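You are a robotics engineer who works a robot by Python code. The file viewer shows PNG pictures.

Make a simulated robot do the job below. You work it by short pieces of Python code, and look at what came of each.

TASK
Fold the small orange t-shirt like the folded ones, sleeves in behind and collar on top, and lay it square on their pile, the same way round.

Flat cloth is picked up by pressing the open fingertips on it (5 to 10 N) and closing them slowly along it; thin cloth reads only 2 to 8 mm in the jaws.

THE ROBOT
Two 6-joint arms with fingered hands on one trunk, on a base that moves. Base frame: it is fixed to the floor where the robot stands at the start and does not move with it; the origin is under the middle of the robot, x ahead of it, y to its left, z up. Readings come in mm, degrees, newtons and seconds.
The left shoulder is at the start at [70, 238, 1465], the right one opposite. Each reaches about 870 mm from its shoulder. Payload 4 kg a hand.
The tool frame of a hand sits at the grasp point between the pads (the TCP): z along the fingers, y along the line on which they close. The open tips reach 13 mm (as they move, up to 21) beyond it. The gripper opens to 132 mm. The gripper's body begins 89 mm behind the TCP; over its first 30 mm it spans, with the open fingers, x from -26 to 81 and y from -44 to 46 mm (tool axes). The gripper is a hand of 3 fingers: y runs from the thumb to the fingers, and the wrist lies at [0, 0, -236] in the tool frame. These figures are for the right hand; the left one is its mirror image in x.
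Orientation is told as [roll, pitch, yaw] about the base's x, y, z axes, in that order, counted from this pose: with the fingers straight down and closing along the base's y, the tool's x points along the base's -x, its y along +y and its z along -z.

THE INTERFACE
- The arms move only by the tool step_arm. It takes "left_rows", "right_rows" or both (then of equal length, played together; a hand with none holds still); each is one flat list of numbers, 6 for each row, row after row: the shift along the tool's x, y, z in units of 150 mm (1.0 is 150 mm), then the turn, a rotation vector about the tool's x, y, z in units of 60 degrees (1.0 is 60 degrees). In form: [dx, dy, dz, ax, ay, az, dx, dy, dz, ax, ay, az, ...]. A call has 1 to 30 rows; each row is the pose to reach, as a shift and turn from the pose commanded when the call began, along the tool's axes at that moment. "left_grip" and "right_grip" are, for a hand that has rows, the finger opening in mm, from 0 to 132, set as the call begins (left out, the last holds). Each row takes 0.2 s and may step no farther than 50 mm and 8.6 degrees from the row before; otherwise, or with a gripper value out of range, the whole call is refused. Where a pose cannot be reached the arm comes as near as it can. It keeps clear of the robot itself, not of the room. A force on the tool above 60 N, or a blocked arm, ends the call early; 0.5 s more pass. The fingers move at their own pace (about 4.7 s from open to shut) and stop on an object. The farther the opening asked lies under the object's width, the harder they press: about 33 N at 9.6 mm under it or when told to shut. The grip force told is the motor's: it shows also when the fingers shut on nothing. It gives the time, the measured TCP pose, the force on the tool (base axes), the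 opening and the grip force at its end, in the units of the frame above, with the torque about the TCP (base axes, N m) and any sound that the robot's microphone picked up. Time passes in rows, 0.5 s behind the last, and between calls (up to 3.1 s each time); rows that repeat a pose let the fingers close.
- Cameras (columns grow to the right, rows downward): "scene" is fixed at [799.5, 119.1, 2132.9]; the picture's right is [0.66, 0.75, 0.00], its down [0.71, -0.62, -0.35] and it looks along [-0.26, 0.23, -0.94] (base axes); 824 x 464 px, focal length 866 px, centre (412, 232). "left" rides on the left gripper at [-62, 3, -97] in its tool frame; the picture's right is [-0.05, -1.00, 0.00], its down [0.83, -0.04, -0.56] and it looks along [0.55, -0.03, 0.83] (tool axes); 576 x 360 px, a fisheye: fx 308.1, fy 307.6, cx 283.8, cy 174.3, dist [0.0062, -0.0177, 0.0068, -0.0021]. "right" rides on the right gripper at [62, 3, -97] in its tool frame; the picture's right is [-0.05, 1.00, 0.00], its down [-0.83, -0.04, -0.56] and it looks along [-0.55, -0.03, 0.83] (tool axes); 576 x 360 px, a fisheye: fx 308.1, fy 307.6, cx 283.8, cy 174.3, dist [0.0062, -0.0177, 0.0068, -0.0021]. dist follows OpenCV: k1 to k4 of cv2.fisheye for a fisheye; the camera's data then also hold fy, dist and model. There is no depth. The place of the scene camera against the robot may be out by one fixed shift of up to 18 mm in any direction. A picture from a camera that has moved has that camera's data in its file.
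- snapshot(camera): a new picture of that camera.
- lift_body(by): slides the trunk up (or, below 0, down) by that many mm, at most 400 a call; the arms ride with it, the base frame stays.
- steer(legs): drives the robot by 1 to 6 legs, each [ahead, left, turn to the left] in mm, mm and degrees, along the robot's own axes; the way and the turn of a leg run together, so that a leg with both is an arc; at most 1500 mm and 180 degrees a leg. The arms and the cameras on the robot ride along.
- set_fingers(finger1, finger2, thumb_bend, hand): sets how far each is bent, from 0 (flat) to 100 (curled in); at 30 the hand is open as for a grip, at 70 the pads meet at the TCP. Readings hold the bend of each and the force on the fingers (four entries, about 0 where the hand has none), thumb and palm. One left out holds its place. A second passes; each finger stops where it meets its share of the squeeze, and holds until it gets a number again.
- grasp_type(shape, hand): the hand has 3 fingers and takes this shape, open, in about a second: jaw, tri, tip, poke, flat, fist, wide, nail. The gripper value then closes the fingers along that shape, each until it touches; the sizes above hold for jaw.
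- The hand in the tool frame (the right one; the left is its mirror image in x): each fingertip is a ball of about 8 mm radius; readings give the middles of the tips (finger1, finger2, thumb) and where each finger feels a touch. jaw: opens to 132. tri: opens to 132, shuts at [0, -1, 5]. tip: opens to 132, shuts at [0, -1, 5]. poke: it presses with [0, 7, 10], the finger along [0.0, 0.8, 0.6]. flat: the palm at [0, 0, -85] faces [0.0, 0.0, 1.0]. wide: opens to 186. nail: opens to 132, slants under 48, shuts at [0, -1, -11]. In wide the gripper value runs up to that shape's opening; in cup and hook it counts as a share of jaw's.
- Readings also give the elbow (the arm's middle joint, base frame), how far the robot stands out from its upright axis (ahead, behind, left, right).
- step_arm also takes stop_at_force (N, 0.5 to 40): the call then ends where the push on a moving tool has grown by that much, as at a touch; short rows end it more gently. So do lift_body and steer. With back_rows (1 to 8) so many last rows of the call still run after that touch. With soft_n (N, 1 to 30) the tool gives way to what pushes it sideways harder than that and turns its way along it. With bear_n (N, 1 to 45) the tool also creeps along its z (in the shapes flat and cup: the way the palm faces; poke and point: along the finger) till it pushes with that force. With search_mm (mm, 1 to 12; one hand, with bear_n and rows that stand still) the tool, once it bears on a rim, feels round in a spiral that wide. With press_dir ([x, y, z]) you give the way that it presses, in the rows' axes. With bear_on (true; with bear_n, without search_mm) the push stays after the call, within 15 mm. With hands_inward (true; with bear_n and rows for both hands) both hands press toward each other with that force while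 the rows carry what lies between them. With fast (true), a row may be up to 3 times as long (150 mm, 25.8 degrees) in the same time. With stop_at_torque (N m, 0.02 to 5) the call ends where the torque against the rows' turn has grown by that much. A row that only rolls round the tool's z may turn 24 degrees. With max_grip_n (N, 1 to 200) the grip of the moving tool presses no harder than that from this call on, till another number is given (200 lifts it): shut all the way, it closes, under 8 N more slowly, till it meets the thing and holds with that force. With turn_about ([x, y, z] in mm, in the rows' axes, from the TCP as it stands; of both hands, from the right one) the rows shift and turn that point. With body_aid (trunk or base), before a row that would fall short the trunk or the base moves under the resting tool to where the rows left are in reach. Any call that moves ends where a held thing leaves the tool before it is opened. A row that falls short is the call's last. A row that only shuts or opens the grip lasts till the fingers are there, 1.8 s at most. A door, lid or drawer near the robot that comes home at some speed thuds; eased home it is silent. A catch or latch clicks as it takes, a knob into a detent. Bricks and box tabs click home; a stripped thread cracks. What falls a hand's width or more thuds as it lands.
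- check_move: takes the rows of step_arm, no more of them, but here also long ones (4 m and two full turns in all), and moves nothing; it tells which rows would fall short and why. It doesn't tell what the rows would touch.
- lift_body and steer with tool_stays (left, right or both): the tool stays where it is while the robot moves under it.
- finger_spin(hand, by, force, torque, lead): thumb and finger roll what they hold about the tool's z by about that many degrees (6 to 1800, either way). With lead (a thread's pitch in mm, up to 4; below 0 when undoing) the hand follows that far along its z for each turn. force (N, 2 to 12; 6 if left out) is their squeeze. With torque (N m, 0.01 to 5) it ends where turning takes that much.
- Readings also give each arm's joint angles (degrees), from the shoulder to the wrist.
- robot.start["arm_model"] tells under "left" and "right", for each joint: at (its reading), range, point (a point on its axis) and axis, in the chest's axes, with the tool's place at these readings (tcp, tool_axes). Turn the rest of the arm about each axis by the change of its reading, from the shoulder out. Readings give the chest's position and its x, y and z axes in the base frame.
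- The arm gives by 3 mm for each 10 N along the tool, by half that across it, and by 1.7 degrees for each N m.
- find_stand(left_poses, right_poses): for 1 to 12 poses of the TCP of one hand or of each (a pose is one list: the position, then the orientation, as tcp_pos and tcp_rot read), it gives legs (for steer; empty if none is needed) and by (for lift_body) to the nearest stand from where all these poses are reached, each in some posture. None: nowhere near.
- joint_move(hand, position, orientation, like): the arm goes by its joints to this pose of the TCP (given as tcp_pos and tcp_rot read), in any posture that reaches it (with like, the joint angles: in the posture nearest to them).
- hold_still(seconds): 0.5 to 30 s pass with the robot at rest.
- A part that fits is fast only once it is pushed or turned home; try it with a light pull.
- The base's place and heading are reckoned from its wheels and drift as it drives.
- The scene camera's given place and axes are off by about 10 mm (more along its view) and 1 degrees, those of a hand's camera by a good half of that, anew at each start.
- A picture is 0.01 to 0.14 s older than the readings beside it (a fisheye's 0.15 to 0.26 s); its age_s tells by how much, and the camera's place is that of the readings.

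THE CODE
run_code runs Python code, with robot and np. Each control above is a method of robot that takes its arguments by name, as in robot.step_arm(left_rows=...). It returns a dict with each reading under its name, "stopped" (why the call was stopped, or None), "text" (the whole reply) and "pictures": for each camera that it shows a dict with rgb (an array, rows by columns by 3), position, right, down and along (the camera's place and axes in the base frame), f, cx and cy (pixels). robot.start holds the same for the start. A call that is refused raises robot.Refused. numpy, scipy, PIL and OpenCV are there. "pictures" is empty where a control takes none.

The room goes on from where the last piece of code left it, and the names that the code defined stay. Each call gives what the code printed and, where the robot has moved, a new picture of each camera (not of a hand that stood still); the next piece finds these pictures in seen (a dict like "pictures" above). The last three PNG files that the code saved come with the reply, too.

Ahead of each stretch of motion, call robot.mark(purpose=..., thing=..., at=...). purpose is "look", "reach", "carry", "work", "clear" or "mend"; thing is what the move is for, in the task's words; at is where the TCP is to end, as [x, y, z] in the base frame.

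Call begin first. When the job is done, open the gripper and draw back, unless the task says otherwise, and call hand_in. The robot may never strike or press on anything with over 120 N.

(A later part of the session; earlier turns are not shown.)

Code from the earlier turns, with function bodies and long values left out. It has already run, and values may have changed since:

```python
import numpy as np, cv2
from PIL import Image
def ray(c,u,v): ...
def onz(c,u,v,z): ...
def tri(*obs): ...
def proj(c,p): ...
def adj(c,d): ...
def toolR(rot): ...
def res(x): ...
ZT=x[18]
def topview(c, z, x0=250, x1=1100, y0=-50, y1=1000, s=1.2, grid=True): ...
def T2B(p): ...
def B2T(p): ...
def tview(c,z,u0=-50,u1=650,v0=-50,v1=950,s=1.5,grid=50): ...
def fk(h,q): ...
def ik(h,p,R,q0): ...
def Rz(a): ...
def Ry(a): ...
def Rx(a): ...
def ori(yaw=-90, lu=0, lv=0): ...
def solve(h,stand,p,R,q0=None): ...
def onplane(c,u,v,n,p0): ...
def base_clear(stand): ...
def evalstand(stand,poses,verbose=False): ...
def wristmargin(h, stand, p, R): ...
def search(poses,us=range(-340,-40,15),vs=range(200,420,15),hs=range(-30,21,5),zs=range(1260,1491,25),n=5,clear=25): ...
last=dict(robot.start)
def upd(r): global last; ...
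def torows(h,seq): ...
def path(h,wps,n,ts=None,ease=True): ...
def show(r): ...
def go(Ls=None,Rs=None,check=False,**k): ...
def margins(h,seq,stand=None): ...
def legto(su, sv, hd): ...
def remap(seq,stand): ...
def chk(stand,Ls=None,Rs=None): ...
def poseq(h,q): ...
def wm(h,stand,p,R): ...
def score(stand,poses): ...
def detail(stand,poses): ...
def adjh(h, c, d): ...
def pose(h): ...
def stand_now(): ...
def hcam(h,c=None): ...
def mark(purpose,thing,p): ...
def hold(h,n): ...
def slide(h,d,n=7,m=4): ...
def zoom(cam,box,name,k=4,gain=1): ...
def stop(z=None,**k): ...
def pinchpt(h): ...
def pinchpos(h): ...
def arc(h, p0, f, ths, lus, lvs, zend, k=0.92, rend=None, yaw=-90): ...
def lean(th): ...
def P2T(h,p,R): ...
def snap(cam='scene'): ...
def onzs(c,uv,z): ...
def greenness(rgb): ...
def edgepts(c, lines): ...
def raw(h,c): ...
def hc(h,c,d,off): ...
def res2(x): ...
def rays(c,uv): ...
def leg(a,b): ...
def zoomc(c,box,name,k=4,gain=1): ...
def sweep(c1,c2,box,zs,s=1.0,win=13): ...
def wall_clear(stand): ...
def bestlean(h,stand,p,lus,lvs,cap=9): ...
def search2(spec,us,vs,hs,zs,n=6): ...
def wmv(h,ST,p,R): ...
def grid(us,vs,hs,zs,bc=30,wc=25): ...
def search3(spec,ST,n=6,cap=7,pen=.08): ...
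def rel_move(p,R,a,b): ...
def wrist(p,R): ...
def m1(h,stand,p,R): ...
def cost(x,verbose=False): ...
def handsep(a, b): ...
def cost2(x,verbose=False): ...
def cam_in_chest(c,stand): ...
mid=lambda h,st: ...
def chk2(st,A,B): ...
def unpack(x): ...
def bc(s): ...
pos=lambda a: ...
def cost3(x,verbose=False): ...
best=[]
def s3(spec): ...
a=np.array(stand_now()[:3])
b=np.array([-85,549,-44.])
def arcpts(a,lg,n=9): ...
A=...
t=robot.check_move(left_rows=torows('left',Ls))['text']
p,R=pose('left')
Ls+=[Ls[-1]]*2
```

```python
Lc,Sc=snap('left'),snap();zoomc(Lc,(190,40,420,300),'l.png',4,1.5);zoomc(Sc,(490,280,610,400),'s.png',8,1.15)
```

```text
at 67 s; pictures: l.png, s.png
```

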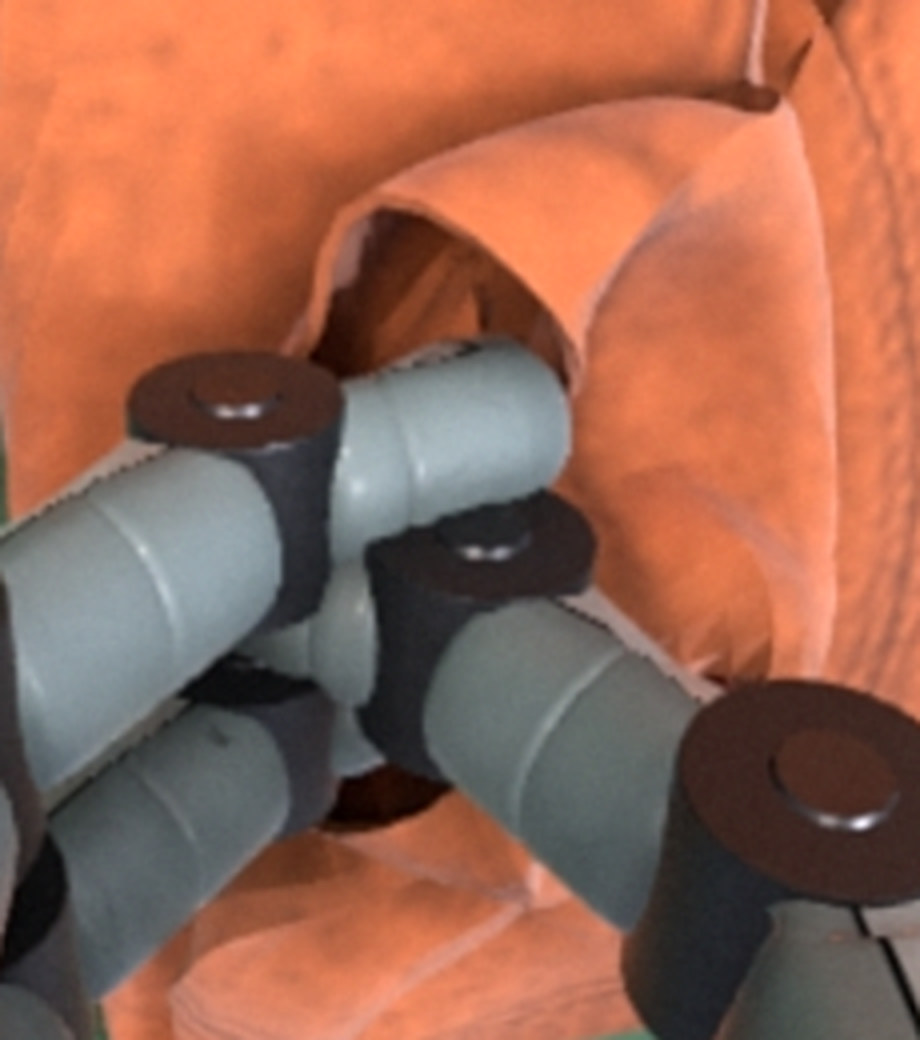

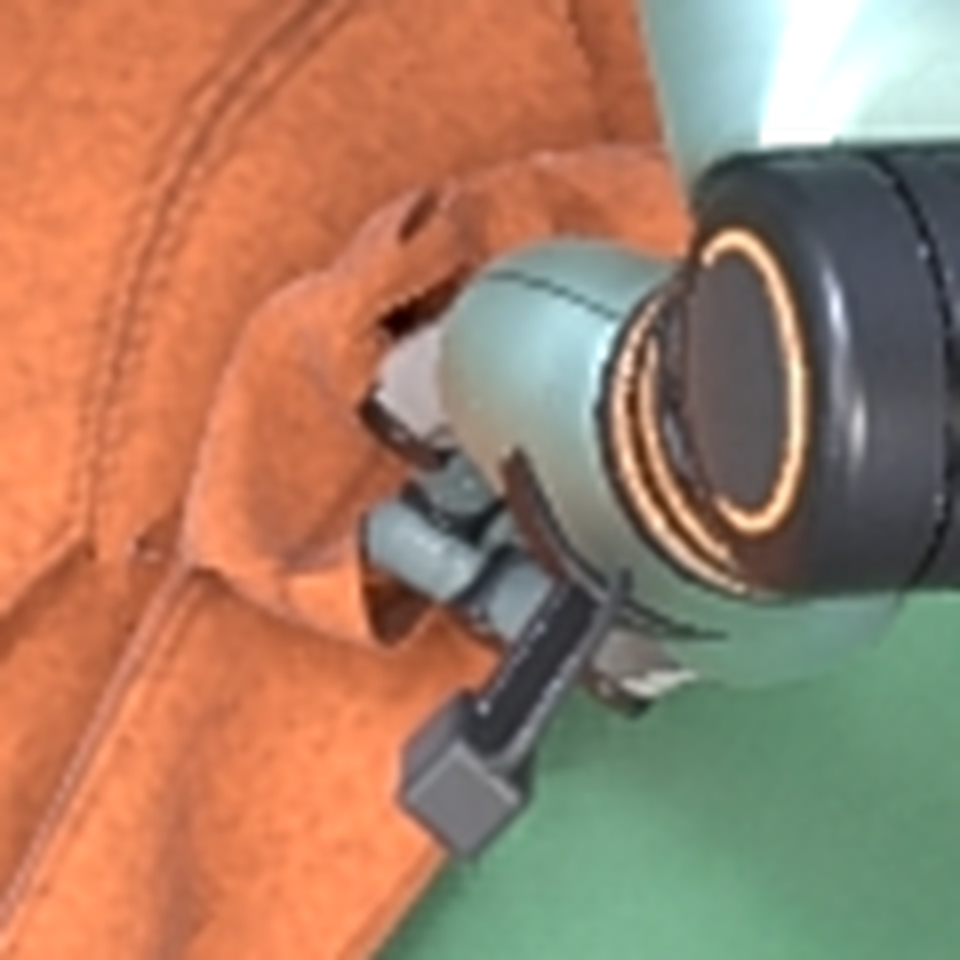

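```python
def fresh():
    r=upd(robot.hold_still(seconds=0.5)) if False else None
r=robot.snapshot(camera='left');upd({k:v for k,v in r.items() if k!='pictures'});print(last['left_fingertips'],last['left_gripper_width'],last['left_force'])
p,R=pose('left')
Ls=path('left',[([338,392,836],ori(-90,4,0)),([318,392,834],ori(-90,-4,3))],8)
print([round(m1('left',stand_now(),*x),1) for x in Ls])
mark('mend','bunched far sleeve of the t-shirt',[318,392,834])
go(Ls,stop_at_force=6)
Lc,Sc=snap('left'),snap();zoomc(Lc,(100,0,480,340),'l.png',3,1.5);Image.fromarray(tview(Sc,ZT+10,150,480,50,620,2.2)).save('top.png')
```

```text
[[-12.5, 3.9, 5.3], [11.8, 3.0, 4.8], [-0.1, -2.1, 3.8]] 0.0 [-0.1, 0.2, 0.2]
[8.8, 9.7, 8.1, 3.5, -0.5, -4.4, -7.9, -10.4]
t 70.3 stopped None stand [ -91.5  543.4  -43.7 1365.3]
left [330.7 392.6 835.1] [ -1.   -0.8 -90. ] F [-0.2, -0.1, -0.3] w 0.0 gf 33.1 ff [0.0, 0.0, 0.0, 0.0, 0.1, 0.1] q [-1.4, -10.0, 0.0, 101.0, -8.8, -99.6, 42.2]
right [121.9  80.  909.2] [  10.2    6.  -119. ] F [0.3, 0.2, 0.2] w 41.0 gf 0.1 ff [0.0, 0.1, 0.0, 0.1, 0.0, 0.0] q [6.5, -3.5, 0.0, 105.5, 5.0, -103.5, -12.7]
at 70 s; pictures: scene, left, l.png, top.png
```

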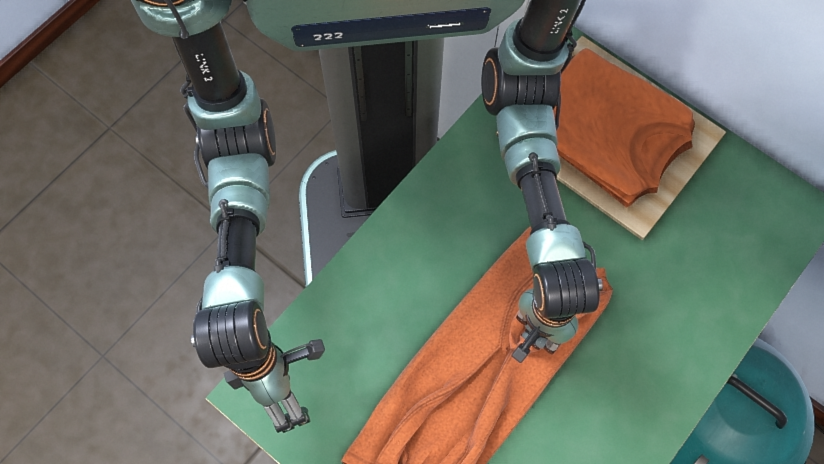

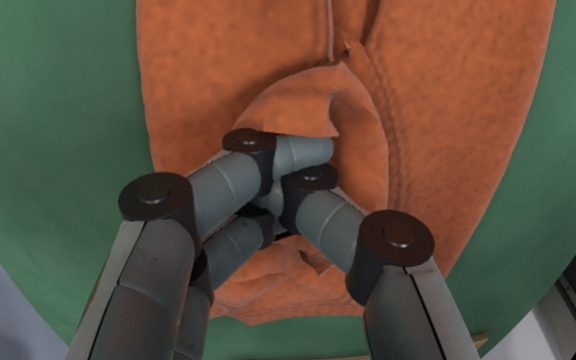

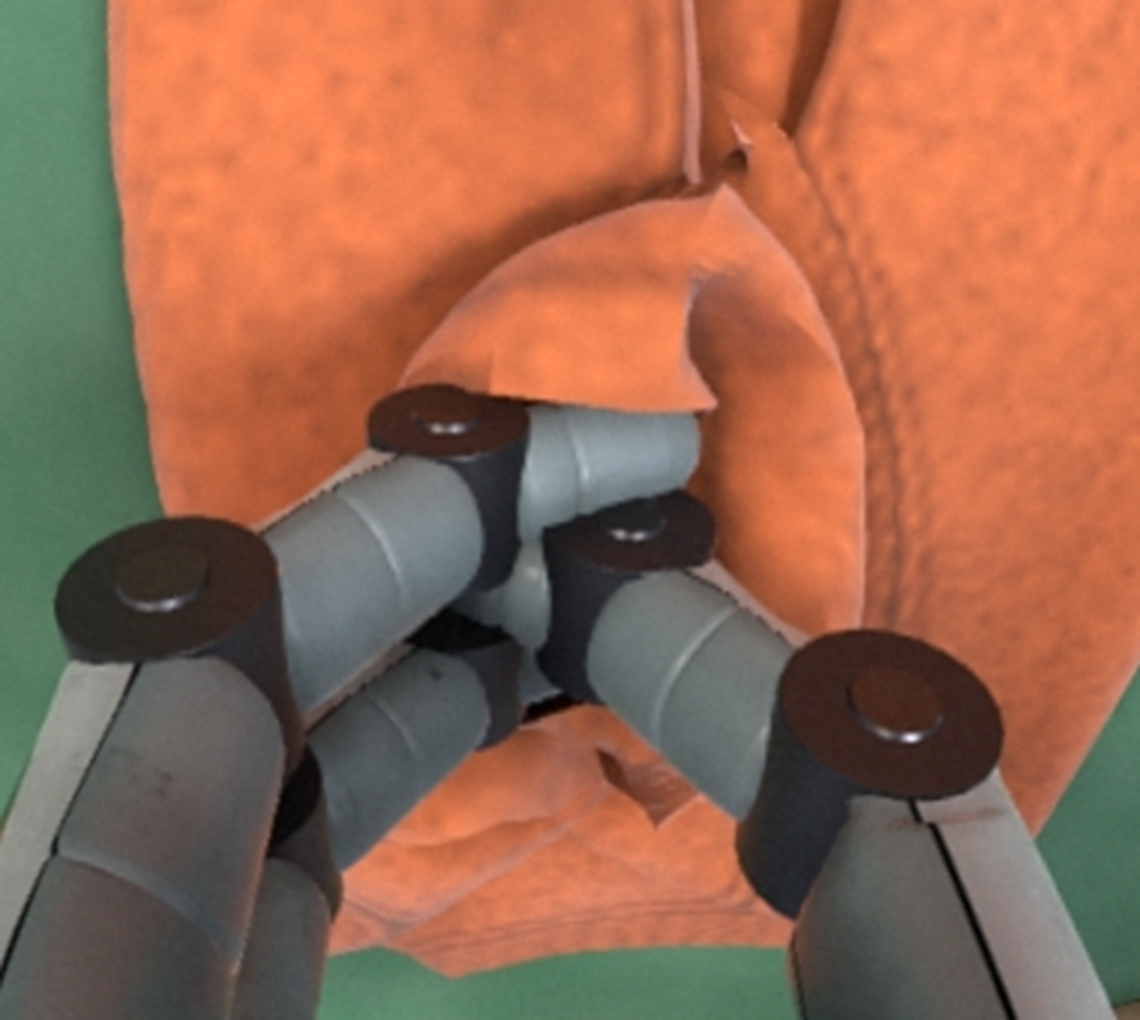

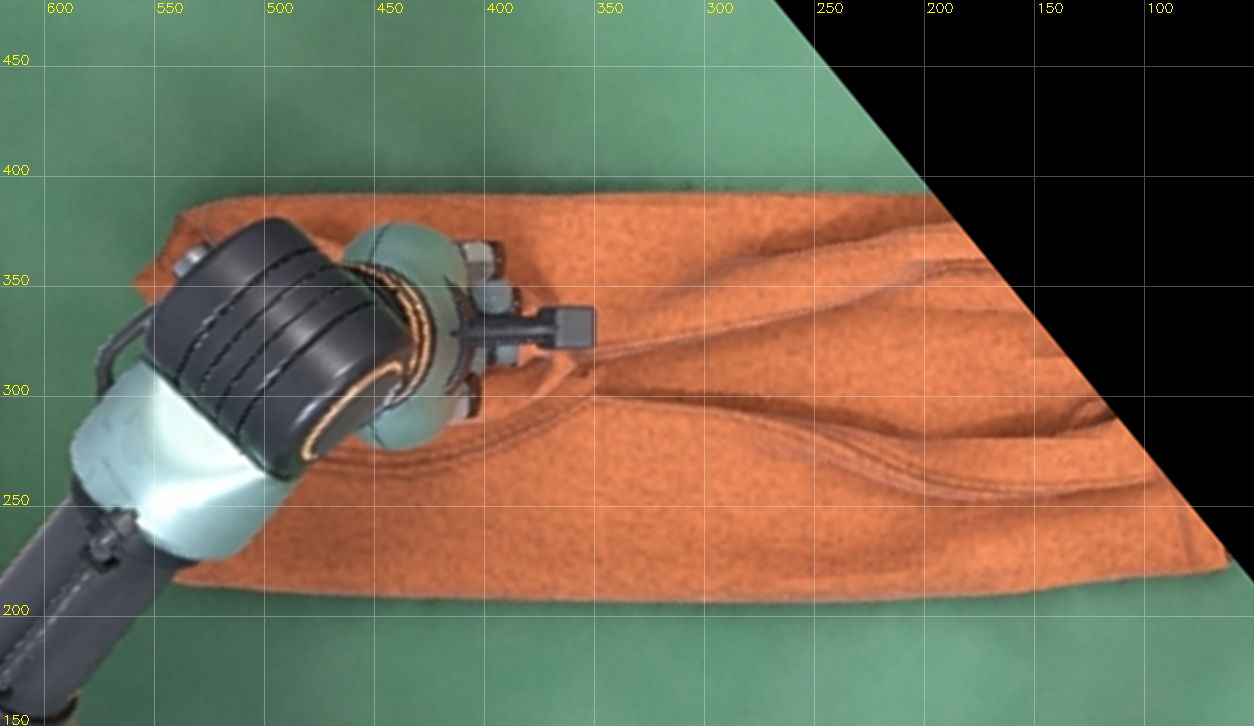

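```python
Ls=path('left',[([308,393,834],ori(-90,4,7)),([272,394,831],ori(-90,10,15))],9)
ms=[round(m1('left',stand_now(),*x),1) for x in Ls];print(ms)
t=robot.check_move(left_rows=torows('left',Ls))['text'];print(t)
if 'every row' in t:
    mark('mend','bunched far sleeve of the t-shirt',[272,394,831])
    go(Ls,stop_at_force=6)
    Lc,Sc=snap('left'),snap();zoomc(Lc,(100,0,480,340),'l.png',3,1.5);Image.fromarray(tview(Sc,ZT+10,150,480,50,620,2.2)).save('top.png')
```

```text
[-0.6, 0.2, 1.2, 2.4, 3.7, 4.9, 6.1, 7.1, 7.8]
every row is in reach
left fingertips at the last pose, as now bent (base frame): [[627.0, 481.0, 836.0], [621.0, 504.0, 830.0], [643.0, 496.0, 832.0]]
t 73.2 stopped None stand [ -91.5  543.4  -43.7 1365.3]
left [272.3 393.3 831.1] [-10.1 -15.1 -87.4] F [-0.1, 0.5, -0.3] w 0.0 gf 32.9 ff [0.0, 0.0, 0.1, 0.0, 0.0, 0.0] q [-11.9, -5.5, 0.0, 109.1, 12.4, -93.5, 45.0]
right [122.   80.1 909.2] [  10.2    5.9 -119. ] F [0.2, 0.0, 0.0] w 41.0 gf 0.0 ff [0.0, 0.1, 0.0, 0.0, 0.1, 0.0] q [6.5, -3.4, 0.0, 105.5, 5.0, -103.4, -12.7]
at 74 s; pictures: scene, left, l.png, top.png
```

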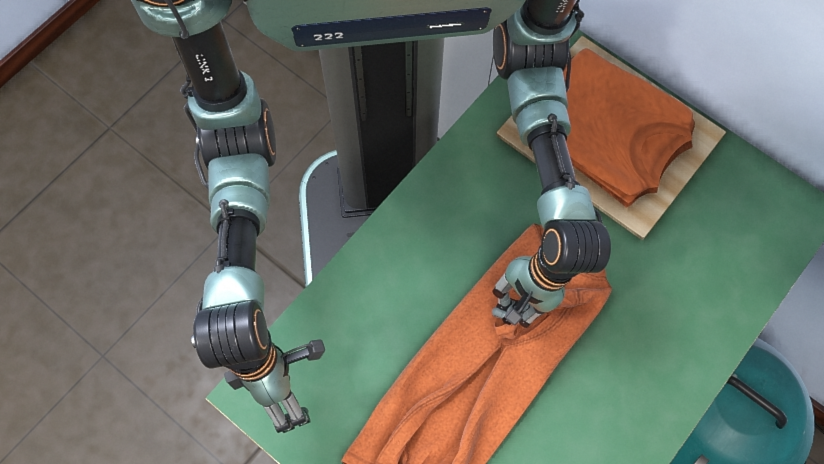

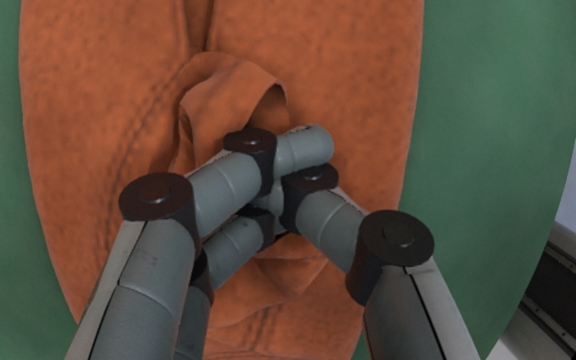

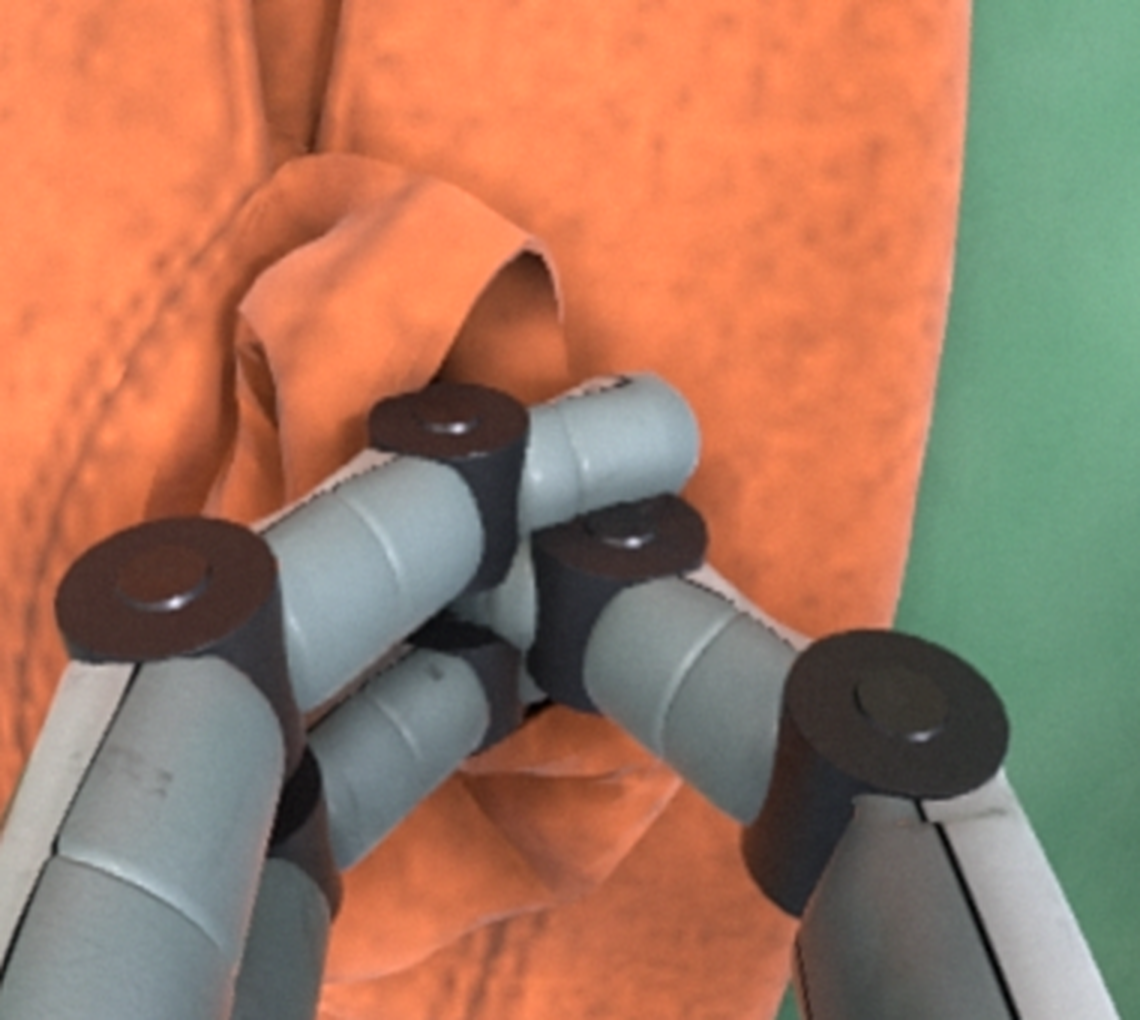

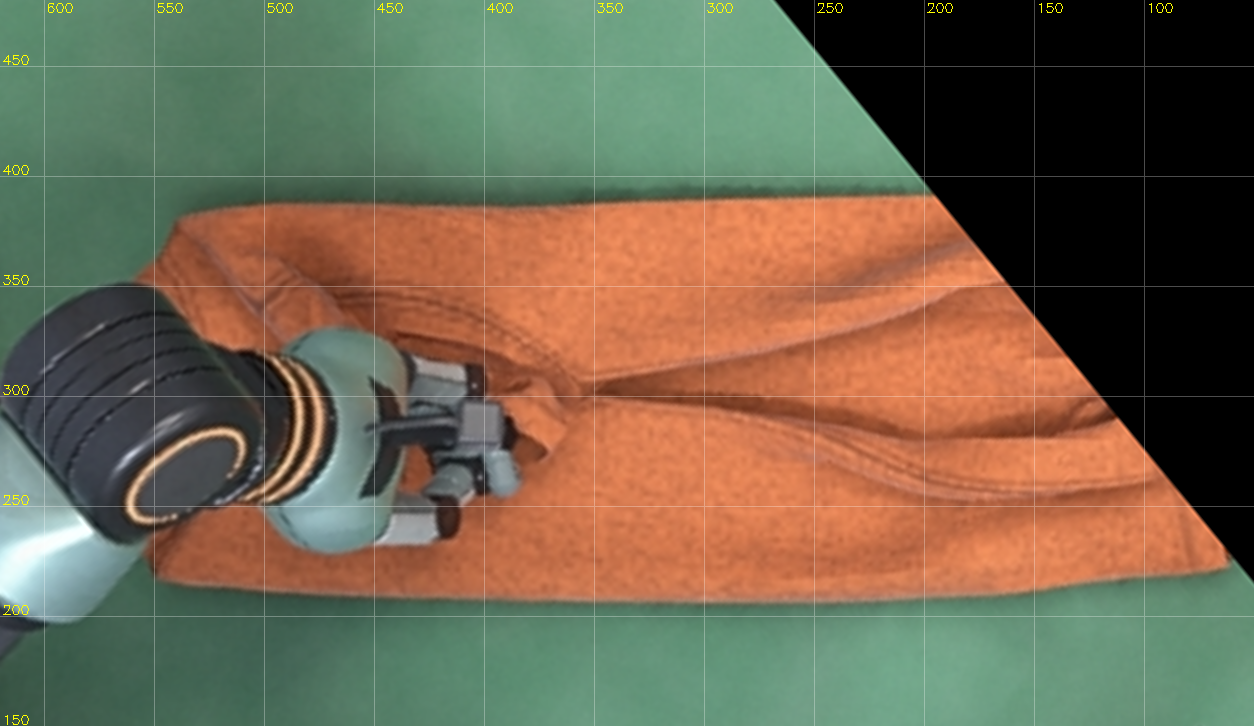

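```python
st=stand_now();res_=[]
for cz in(1150,1165,1180,1200):
    stc=st[:3]+(cz,)
    bl=max((min(m1('left',stc,[383,93,820],ori(180,a,b)),6)-.1*abs(a)-.25*abs(b),a,b) for a in range(-4,18,2) for b in range(0,11,2))
    br=max((min(m1('right',stc,[243,93,819],ori(0,a,b)),6)-.1*abs(a)-.25*abs(b),a,b) for a in range(-28,1,2) for b in range(-14,1,2))
    print(cz,bl,round(m1('left',stc,[383,93,820],ori(180,*bl[1:])),1),br,round(m1('right',stc,[243,93,819],ori(0,*br[1:])),1))
```

```text
1150 (1.1924697248641678, 10, 10) 4.7 (0.6999999999999997, -28, -10) 6.1
1165 (0.3182718349491629, 10, 10) 3.8 (0.6999999999999997, -28, -10) 6.7
1180 (0.025921608782877748, 8, 10) 3.3 (0.6999999999999997, -28, -10) 6.6
1200 (-0.6111741133066062, 8, 10) 2.7 (0.7999999999999998, -22, -12) 6.0
at 74 s; pictures: none, as the robot has not moved
```

```python
CZ=1165;stc=st[:3]+(CZ,)
gL=(np.array([380,91,819.]),ori(201,12,8));gR=(np.array([246,92,821.]),ori(5,-26,-10))
for h,g_ in(('left',gL),('right',gR)):
    print(h,round(m1(h,stc,*g_),1),(g_[0]+np.array([[12,25.5,5],[-12,25.5,5],[0,-25.5,4.5]])@g_[1].T).round())
dz=st[3]-CZ
preL=(gL[0]-48*gL[1][:,2]+[-10,8,dz],gL[1]);preR=(gR[0]-48*gR[1][:,2]+[0,0,dz],gR[1])
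Ls=path('left',[([252,394,840],ori(-90,10,18)),([255,385,890],ori(-100,6,22)),([335,270,1000],ori(-135,4,22)),preL],24,ts=[.14,.3,.62,1])
Rs=path('right',[([170,75,1000],ori(-60,-22,-6)),preR],24,ts=[.5,1])
print([round(m1('left',st,*x)) for x in Ls]);print([round(m1('right',st,*x)) for x in Rs])
t=robot.check_move(left_rows=torows('left',Ls),right_rows=torows('right',Rs))['text'];print(t)
```

```text
left 0.0 [[399.  71. 813.]
 [378.  62. 818.]
 [369. 114. 813.]]
right 5.5 [[234. 117. 814.]
 [255. 119. 825.]
 [252.  68. 814.]]
[7, 5, 4, 4, 3, 2, 0, -3, -6, -9, -10, -11, -12, -13, -14, -12, -10, -7, -4, -1, 1, 3, 4, 6]
[11, 11, 10, 10, 9, 9, 8, 7, 6, 6, 5, 4, 4, 3, 3, 2, 2, 1, 1, 1, 0, 0, 0, 0]
left hand would fall short: row 8, 9, 10, 11, 12, 13, 14, 15, 16, 17, 18, 19, 20, 21, 22, 23, 24 (row 8: the arm would meet the robot's body; short by 18.0 mm and 4.0 degrees; another posture of the arm reaches the last pose; with body_aid the robot looks for a place from which the rows are in reach)
left fingertips at the last pose, as now bent (base frame): [[768.0, 226.0, 1067.0], [788.0, 238.0, 1061.0], [789.0, 215.0, 1068.0]]
right fingertips at the last pose, as now bent (base frame): [[614.0, 205.0, 1057.0], [635.0, 210.0, 1068.0], [641.0, 154.0, 1057.0]]
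at 76 s; pictures: scene
```

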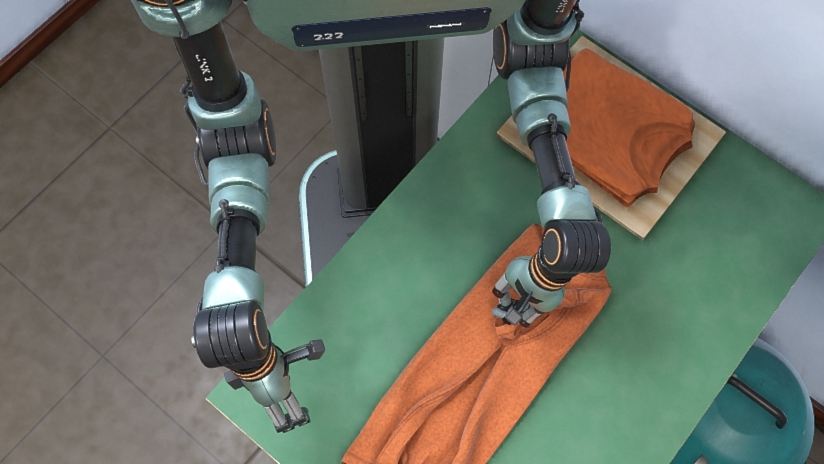

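```python
for cz in(1140,1150,1165):
    print(cz,[(a,b,np.round(wm('left',st[:3]+(cz,),[380,91,819],ori(201,a,b)),1)[[0,1,2]].tolist()) for a,b in[(12,8),(10,8),(10,10),(12,10),(8,8)]],round(m1('right',st[:3]+(cz,),*gR),1))
```

```text
1140 [(12, 8, [1.4, 9.2, 4.0]), (10, 8, [2.7, 13.2, 2.7]), (10, 10, [4.4, 20.2, 2.2]), (12, 10, [3.7, 16.1, 3.4]), (8, 8, [3.1, 17.2, 1.5])] 3.1
1150 [(12, 8, [0.9, 7.6, 4.1]), (10, 8, [2.2, 11.7, 2.8]), (10, 10, [4.5, 18.6, 2.3]), (12, 10, [3.2, 14.5, 3.4]), (8, 8, [3.2, 15.7, 1.6])] 4.5
1165 [(12, 8, [0.0, 5.0, 4.3]), (10, 8, [1.4, 9.1, 3.0]), (10, 10, [3.7, 16.0, 2.4]), (12, 10, [2.3, 11.9, 3.6]), (8, 8, [2.7, 13.1, 1.7])] 5.5
at 76 s; pictures: none, as the robot has not moved
```

```python
CZ=1155;stc=st[:3]+(CZ,);dz=st[3]-CZ
gL=(np.array([379,92,819.]),ori(206,10,9));gR=(np.array([246,92,821.]),ori(5,-26,-10))
preL=(gL[0]+[-8,14,dz+48],ori(206,7,14));preR=(gR[0]+[-14,-4,dz+44],ori(5,-29,-9))
Ls=path('left',[([255,394,841],ori(-90,12,19)),([275,392,895],ori(-98,9,24)),([380,300,990],ori(-125,3,20)),preL],24,ts=[.14,.3,.62,1])
Rs=path('right',[([170,75,1000],ori(-60,-22,-6)),preR],24,ts=[.5,1])
print([round(m1('left',st,*x)) for x in Ls]);print([round(m1('right',st,*x)) for x in Rs])
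t=robot.check_move(left_rows=torows('left',Ls),right_rows=torows('right',Rs))['text'];print(t)
if 'every row' in t:
    mark('reach','hem of the orange t-shirt',gL[0])
    go(Ls,Rs,left_grip=36,right_grip=36)
    Lc,Rc,Sc=snap('left'),snap('right'),snap();V5={'left':Lc,'right':Rc,'scene':Sc}
    r=upd(robot.lift_body(by=CZ-last['chest position'][2]));show(r)
    Lc,Rc,Sc=snap('left'),snap('right'),snap()
    A=tview(Lc,ZT+6,150,470,-20,250,2.4,grid=25);B=tview(Rc,ZT+6,150,470,-20,250,2.4,grid=25)
    Image.fromarray(np.hstack([np.clip(A*1.2,0,255).astype(np.uint8),B])).save('top2.png')
    Image.fromarray(tview(V5['scene'],ZT+10,150,480,50,620,2.2)).save('top.png')
```

```text
[7, 7, 7, 8, 9, 11, 13, 17, 17, 14, 11, 8, 6, 5, 3, 2, -1, -3, -4, -5, -5, -4, -4, -4]
[11, 11, 11, 10, 9, 9, 8, 7, 7, 6, 5, 4, 4, 4, 3, 3, 3, 2, 2, 2, 1, 1, 1, 1]
left hand would fall short: row 18, 19, 20, 21, 22, 23, 24 (row 18: the arm would meet the robot's body; short by 23.0 mm and 3.0 degrees; no clear posture reaches the last pose from here; it does with the base 0.0 mm ahead and -100.0 to the left; it does with the tool turned by [-15.0, 3.0, 1.0] degrees about the base axes; with body_aid the robot looks for a place from which the rows are in reach)
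left fingertips at the last pose, as now bent (base frame): [[759.0, 224.0, 1078.0], [778.0, 237.0, 1072.0], [781.0, 214.0, 1081.0]]
right fingertips at the last pose, as now bent (base frame): [[621.0, 211.0, 1068.0], [641.0, 216.0, 1080.0], [647.0, 159.0, 1069.0]]
at 78 s; pictures: scene
```

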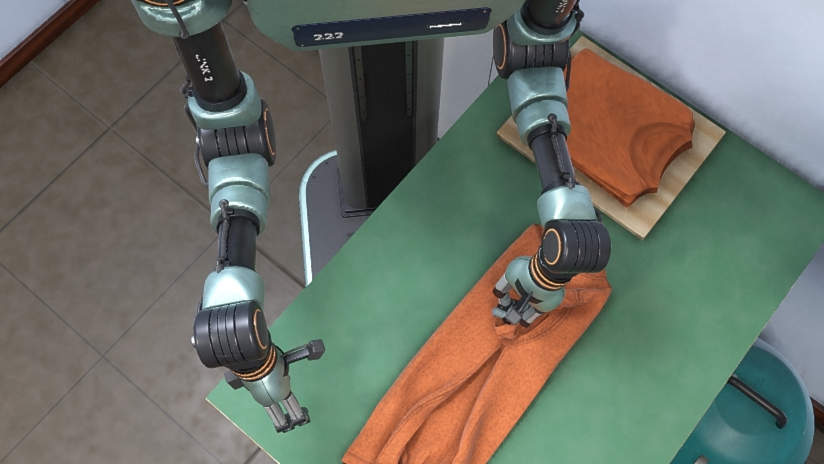

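```python
preL=(gL[0]+[8,8,dz+44],ori(206,10,15));print(np.round(wm('left',st,*preL),1))
Ls=path('left',[([255,394,841],ori(-90,12,19)),([275,392,895],ori(-98,9,24)),([392,300,985],ori(-125,4,20)),preL],24,ts=[.14,.3,.62,1])
print([round(m1('left',st,*x)) for x in Ls])
t=robot.check_move(left_rows=torows('left',Ls),right_rows=torows('right',Rs))['text'];print(t)
if 'every row' in t:
    mark('reach','hem of the orange t-shirt',gL[0])
    go(Ls,Rs,left_grip=36,right_grip=36)
    Lc,Rc,Sc=snap('left'),snap('right'),snap();V5={'left':Lc,'right':Rc,'scene':Sc}
    r=upd(robot.lift_body(by=CZ-last['chest position'][2]));show(r)
    Lc,Rc,Sc=snap('left'),snap('right'),snap()
    A=tview(Lc,ZT+6,150,470,-20,250,2.4,grid=25);B=tview(Rc,ZT+6,150,470,-20,250,2.4,grid=25)
    Image.fromarray(np.hstack([np.clip(A*1.2,0,255).astype(np.uint8),B])).save('top2.png')
    Image.fromarray(tview(V5['scene'],ZT+10,150,480,50,620,2.2)).save('top.png')
```

```text
[  4.4  45.3   2.2 103.1  55.3]
[7, 7, 7, 8, 9, 11, 13, 17, 17, 14, 11, 9, 7, 6, 4, 3, 2, 2, 3, 3, 3, 3, 4, 4]
every row is in reach
left fingertips at the last pose, as now bent (base frame): [[776.0, 220.0, 1074.0], [795.0, 233.0, 1068.0], [798.0, 212.0, 1077.0]]
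right fingertips at the last pose, as now bent (base frame): [[621.0, 211.0, 1068.0], [641.0, 216.0, 1080.0], [647.0, 159.0, 1069.0]]
t 85.7 stopped None stand [ -91.5  543.4  -43.7 1365.3]
left [ 387.9   98.9 1071.7] [   8.8  -15.3 -153.6] F [-0.6, 0.5, -0.3] w 35.9 gf 0.1 ff [0.0, 0.1, 0.0, 0.1, 0.0, 0.1] q [55.1, -17.3, 0.0, 54.8, 6.4, -103.5, -3.0]
right [ 231.4   87.5 1075.1] [  6.1 -29.6   5.7] F [0.8, 0.2, -0.5] w 36.0 gf 0.0 ff [0.1, 0.0, 0.0, 0.0, 0.0, 0.1] q [25.8, -6.0, 0.0, 106.5, 22.5, -114.6, -126.7]
t 88.8 stopped None stand [ -91.5  543.4  -43.7 1155.3]
left [386.5  99.8 862.6] [   8.8  -15.3 -153.6] F [-0.1, 0.3, -0.3] w 35.9 gf 0.0 ff [0.0, 0.0, 0.1, 0.0, 0.1, 0.0] q [55.0, -17.4, 0.0, 55.1, 6.3, -103.6, -3.0]
right [231.6  88.2 866.3] [  6.1 -29.6   5.7] F [0.9, 0.3, -0.4] w 36.0 gf 0.0 ff [0.1, 0.0, 0.1, 0.0, 0.1, 0.0] q [26.0, -6.1, 0.0, 106.4, 22.4, -114.6, -126.7]
at 89 s; pictures: scene, right, left, top2.png, top.png
```

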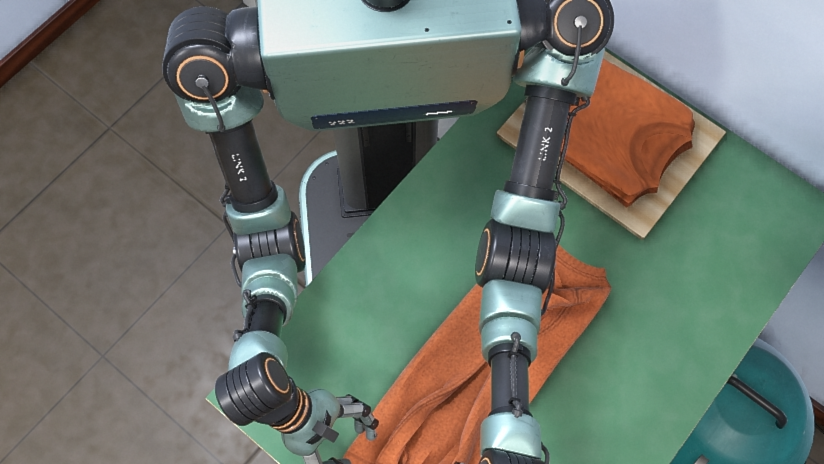

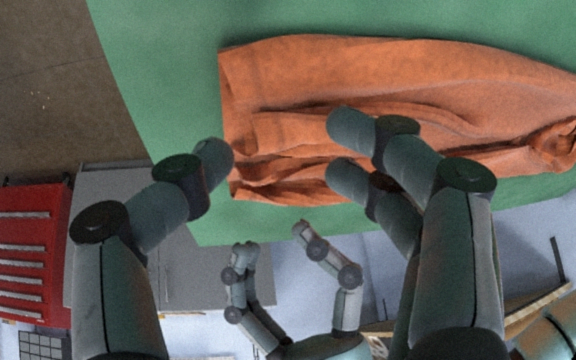

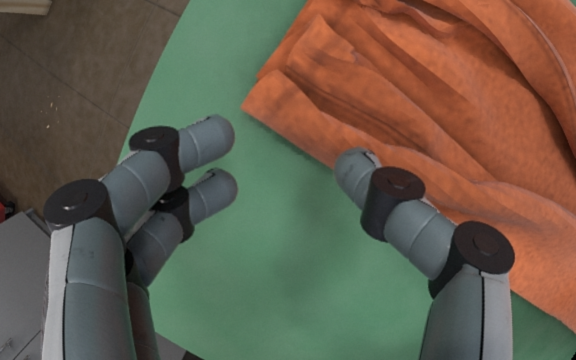

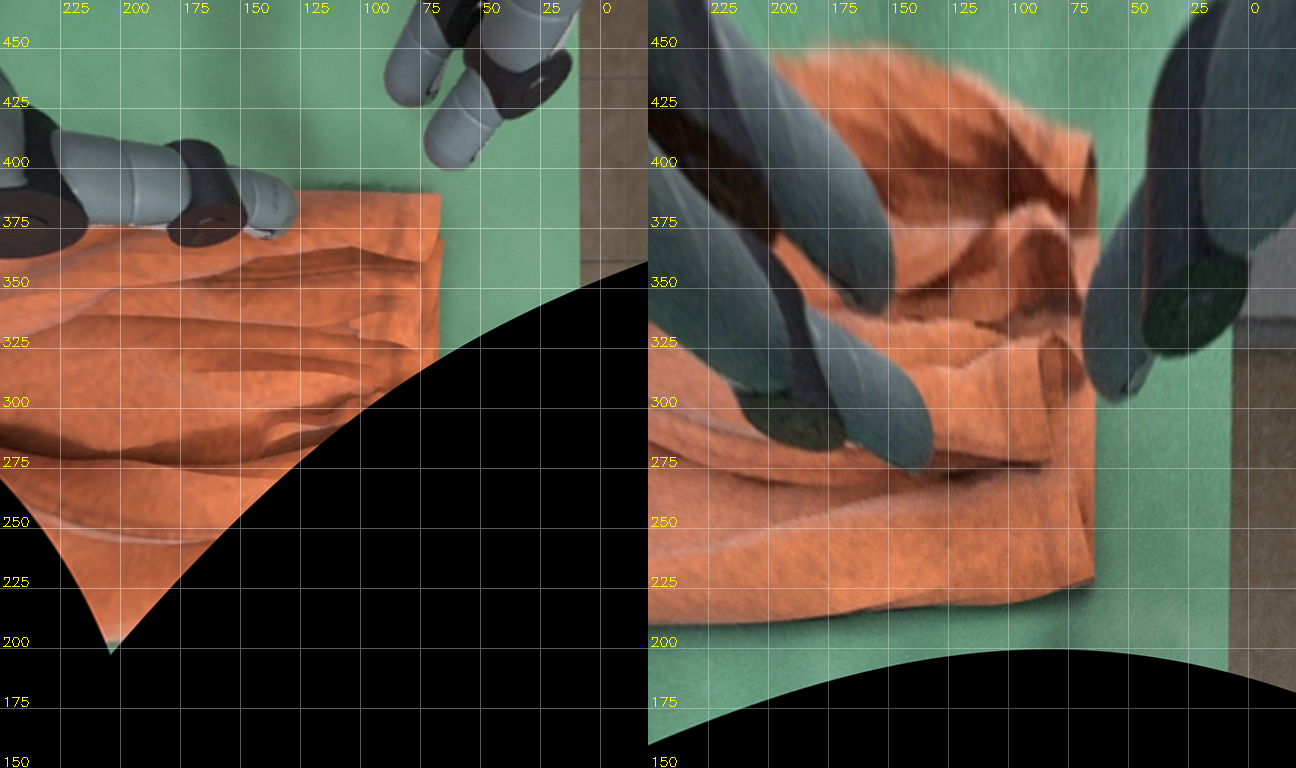

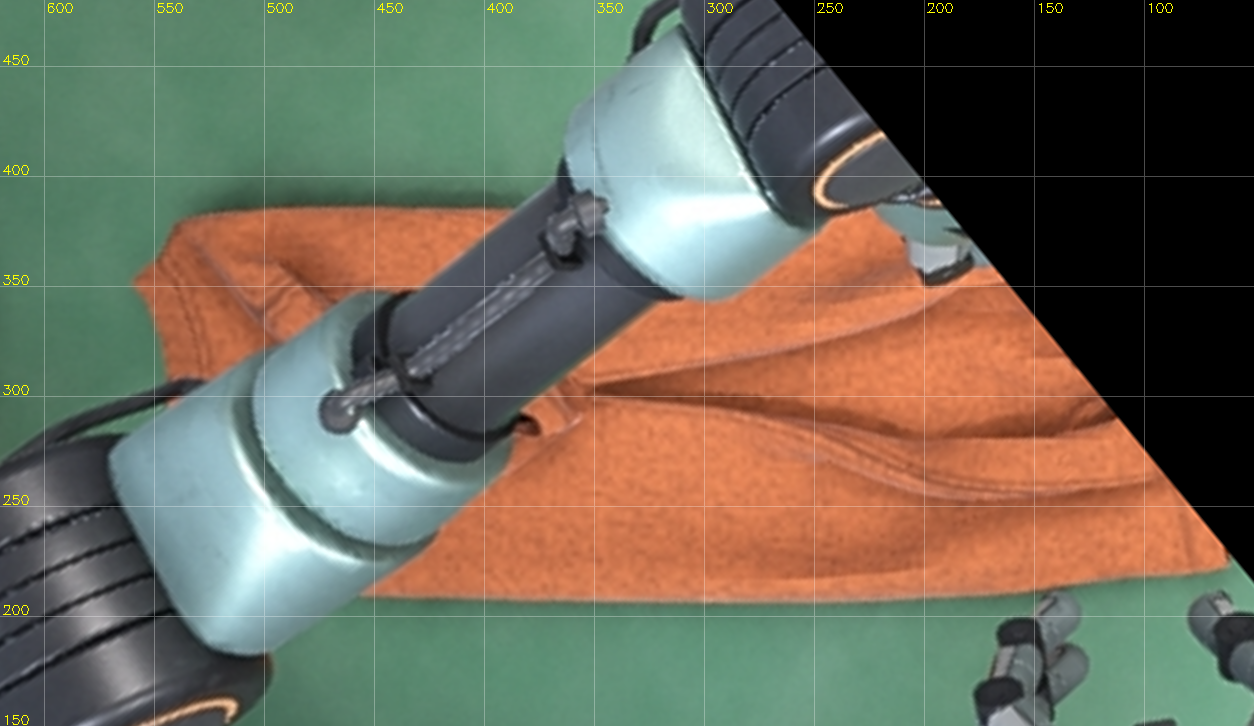

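```python
gL=(np.array([366,98,819.]),ori(204,13,9));gR=(np.array([246,97,821.]),ori(5,-26,-10));st=stand_now()
for h,g_ in(('left',gL),('right',gR)):print(h,np.round(wm(h,st,*g_),1),(g_[0]+np.array([[12,26.5,5],[-12,26.5,5],[0,-26.5,4.5]])@g_[1].T).round())
aL=(gL[0]-12*gL[1][:,2],gL[1]);aR=(gR[0]-12*gR[1][:,2],gR[1])
Ls=path('left',[aL],5);Rs=path('right',[aR],5)
t=robot.check_move(left_rows=torows('left',Ls+[gL]),right_rows=torows('right',Rs+[gR]))['text'];print(t)
if 'every row' in t:
    go(Ls,Rs)
    r=go(hold('left',7),hold('right',7),bear_n=7)
```

```text
left [ 3.7 20.9  1.9 98.7 58.5] [[387.  78. 812.]
 [366.  68. 819.]
 [354. 121. 813.]]
right [  3.7 181.7   1.8 110.   24.4] [[233. 123. 814.]
 [255. 125. 825.]
 [252.  72. 814.]]
every row is in reach
left fingertips at the last pose, as now bent (base frame): [[774.0, 186.0, 818.0], [793.0, 199.0, 812.0], [754.0, 237.0, 813.0]]
right fingertips at the last pose, as now bent (base frame): [[634.0, 220.0, 813.0], [655.0, 225.0, 823.0], [660.0, 172.0, 813.0]]
t 90.5 stopped None stand [ -91.5  543.4  -43.7 1155.3]
left [369.7  99.5 829.8] [   2.7  -15.6 -155.2] F [-0.2, 0.5, 0.1] w 35.9 gf 0.1 ff [0.0, 0.1, 0.0, 0.0, 0.0, 0.1] q [58.3, -17.9, 0.0, 42.9, 6.5, -101.1, -4.3]
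right [240.6  94.8 830.4] [  7.6 -27.1   5.5] F [0.7, 0.1, -0.4] w 36.0 gf 0.2 ff [0.1, 0.0, 0.1, 0.0, 0.0, 0.0] q [24.6, -8.4, 0.0, 101.4, 18.6, -111.8, -129.5]
t 92.4 stopped None stand [ -91.5  543.4  -43.7 1155.4]
left [366.1  98.1 818.3] [   2.6  -15.4 -155.2] F [1.4, 2.6, 6.7] w 36.4 gf 0.0 ff [0.0, 0.1, 0.1, 0.0, 0.0, 0.0] q [58.4, -18.1, 0.0, 40.4, 6.3, -98.9, -4.5]
right [247.3  97.1 818.4] [  7.2 -27.3   5.6] F [-1.1, -1.3, 5.4] w 36.0 gf 0.0 ff [0.0, 0.0, 0.0, 0.1, 0.0, 0.0] q [24.0, -9.4, 0.0, 99.6, 17.0, -109.2, -130.7]
at 92 s; pictures: scene, right, left
```

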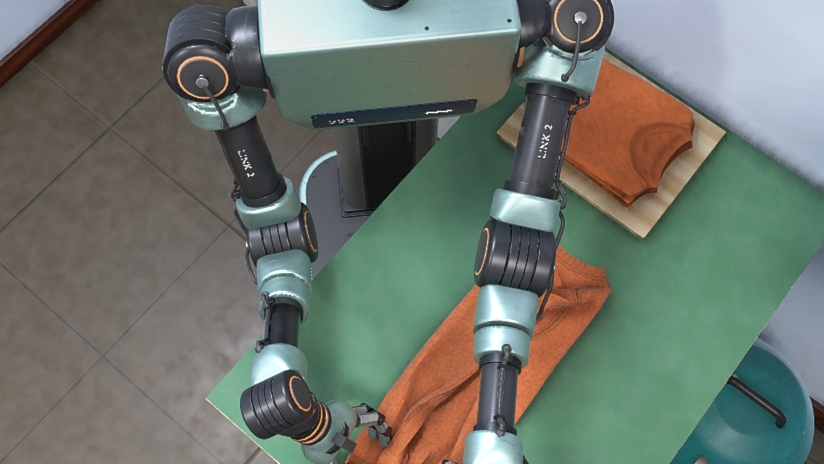

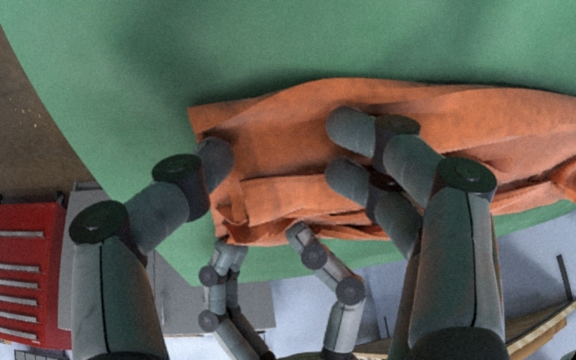

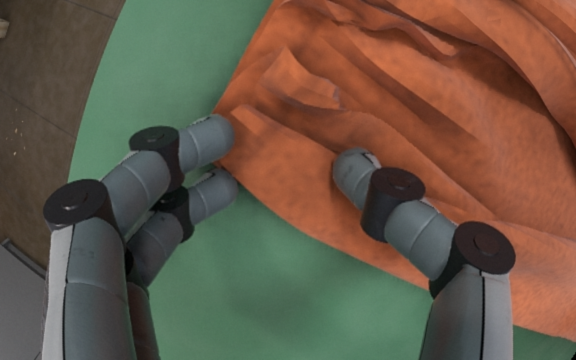

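```python
mark('work','pinch the hem of the t-shirt',pose('left')[0]+[-6,10,0])
r=go(slide('left',[-6,10,0],6,4),slide('right',[-2,13,0],6,4),bear_n=7,left_grip=0,right_grip=0)
print(last['left_fingertips'],last['right_fingertips'],pinchpos('left'),pinchpos('right'))
Lc,Rc=snap('left'),snap('right');zoomc(Lc,(170,30,420,280),'l.png',4,1.4);zoomc(Rc,(150,30,400,280),'r.png',4,1.3)
```

```text
t 94.9 stopped None stand [ -91.5  543.4  -43.7 1155.3]
left [359.6 107.4 819.2] [   3.2  -15.5 -155.4] F [-0.5, -0.6, 6.3] w 0.0 gf 33.2 ff [0.0, 2.1, 0.0, 0.0, 0.0, 0.0] q [54.1, -18.7, 0.0, 48.4, 5.0, -102.3, -4.7]
right [246.8 112.6 818.2] [  7.7 -27.    5.4] F [0.2, 2.1, 7.6] w 0.0 gf 32.5 ff [0.5, 0.1, 0.0, 0.1, 0.0, 0.1] q [22.5, -11.7, 0.0, 101.4, 14.8, -110.2, -131.1]
[[-12.4, 4.2, 5.6], [12.7, 6.1, 5.9], [0.0, -8.4, 4.4]] [[11.7, 8.2, 3.5], [-12.2, 5.1, 6.1], [0.5, -4.5, 4.1]] [357.90397498 108.05575751 814.20974703] [248.42401828 114.4471016  814.34235984]
at 95 s; pictures: scene, right, left, l.png, r.png
```

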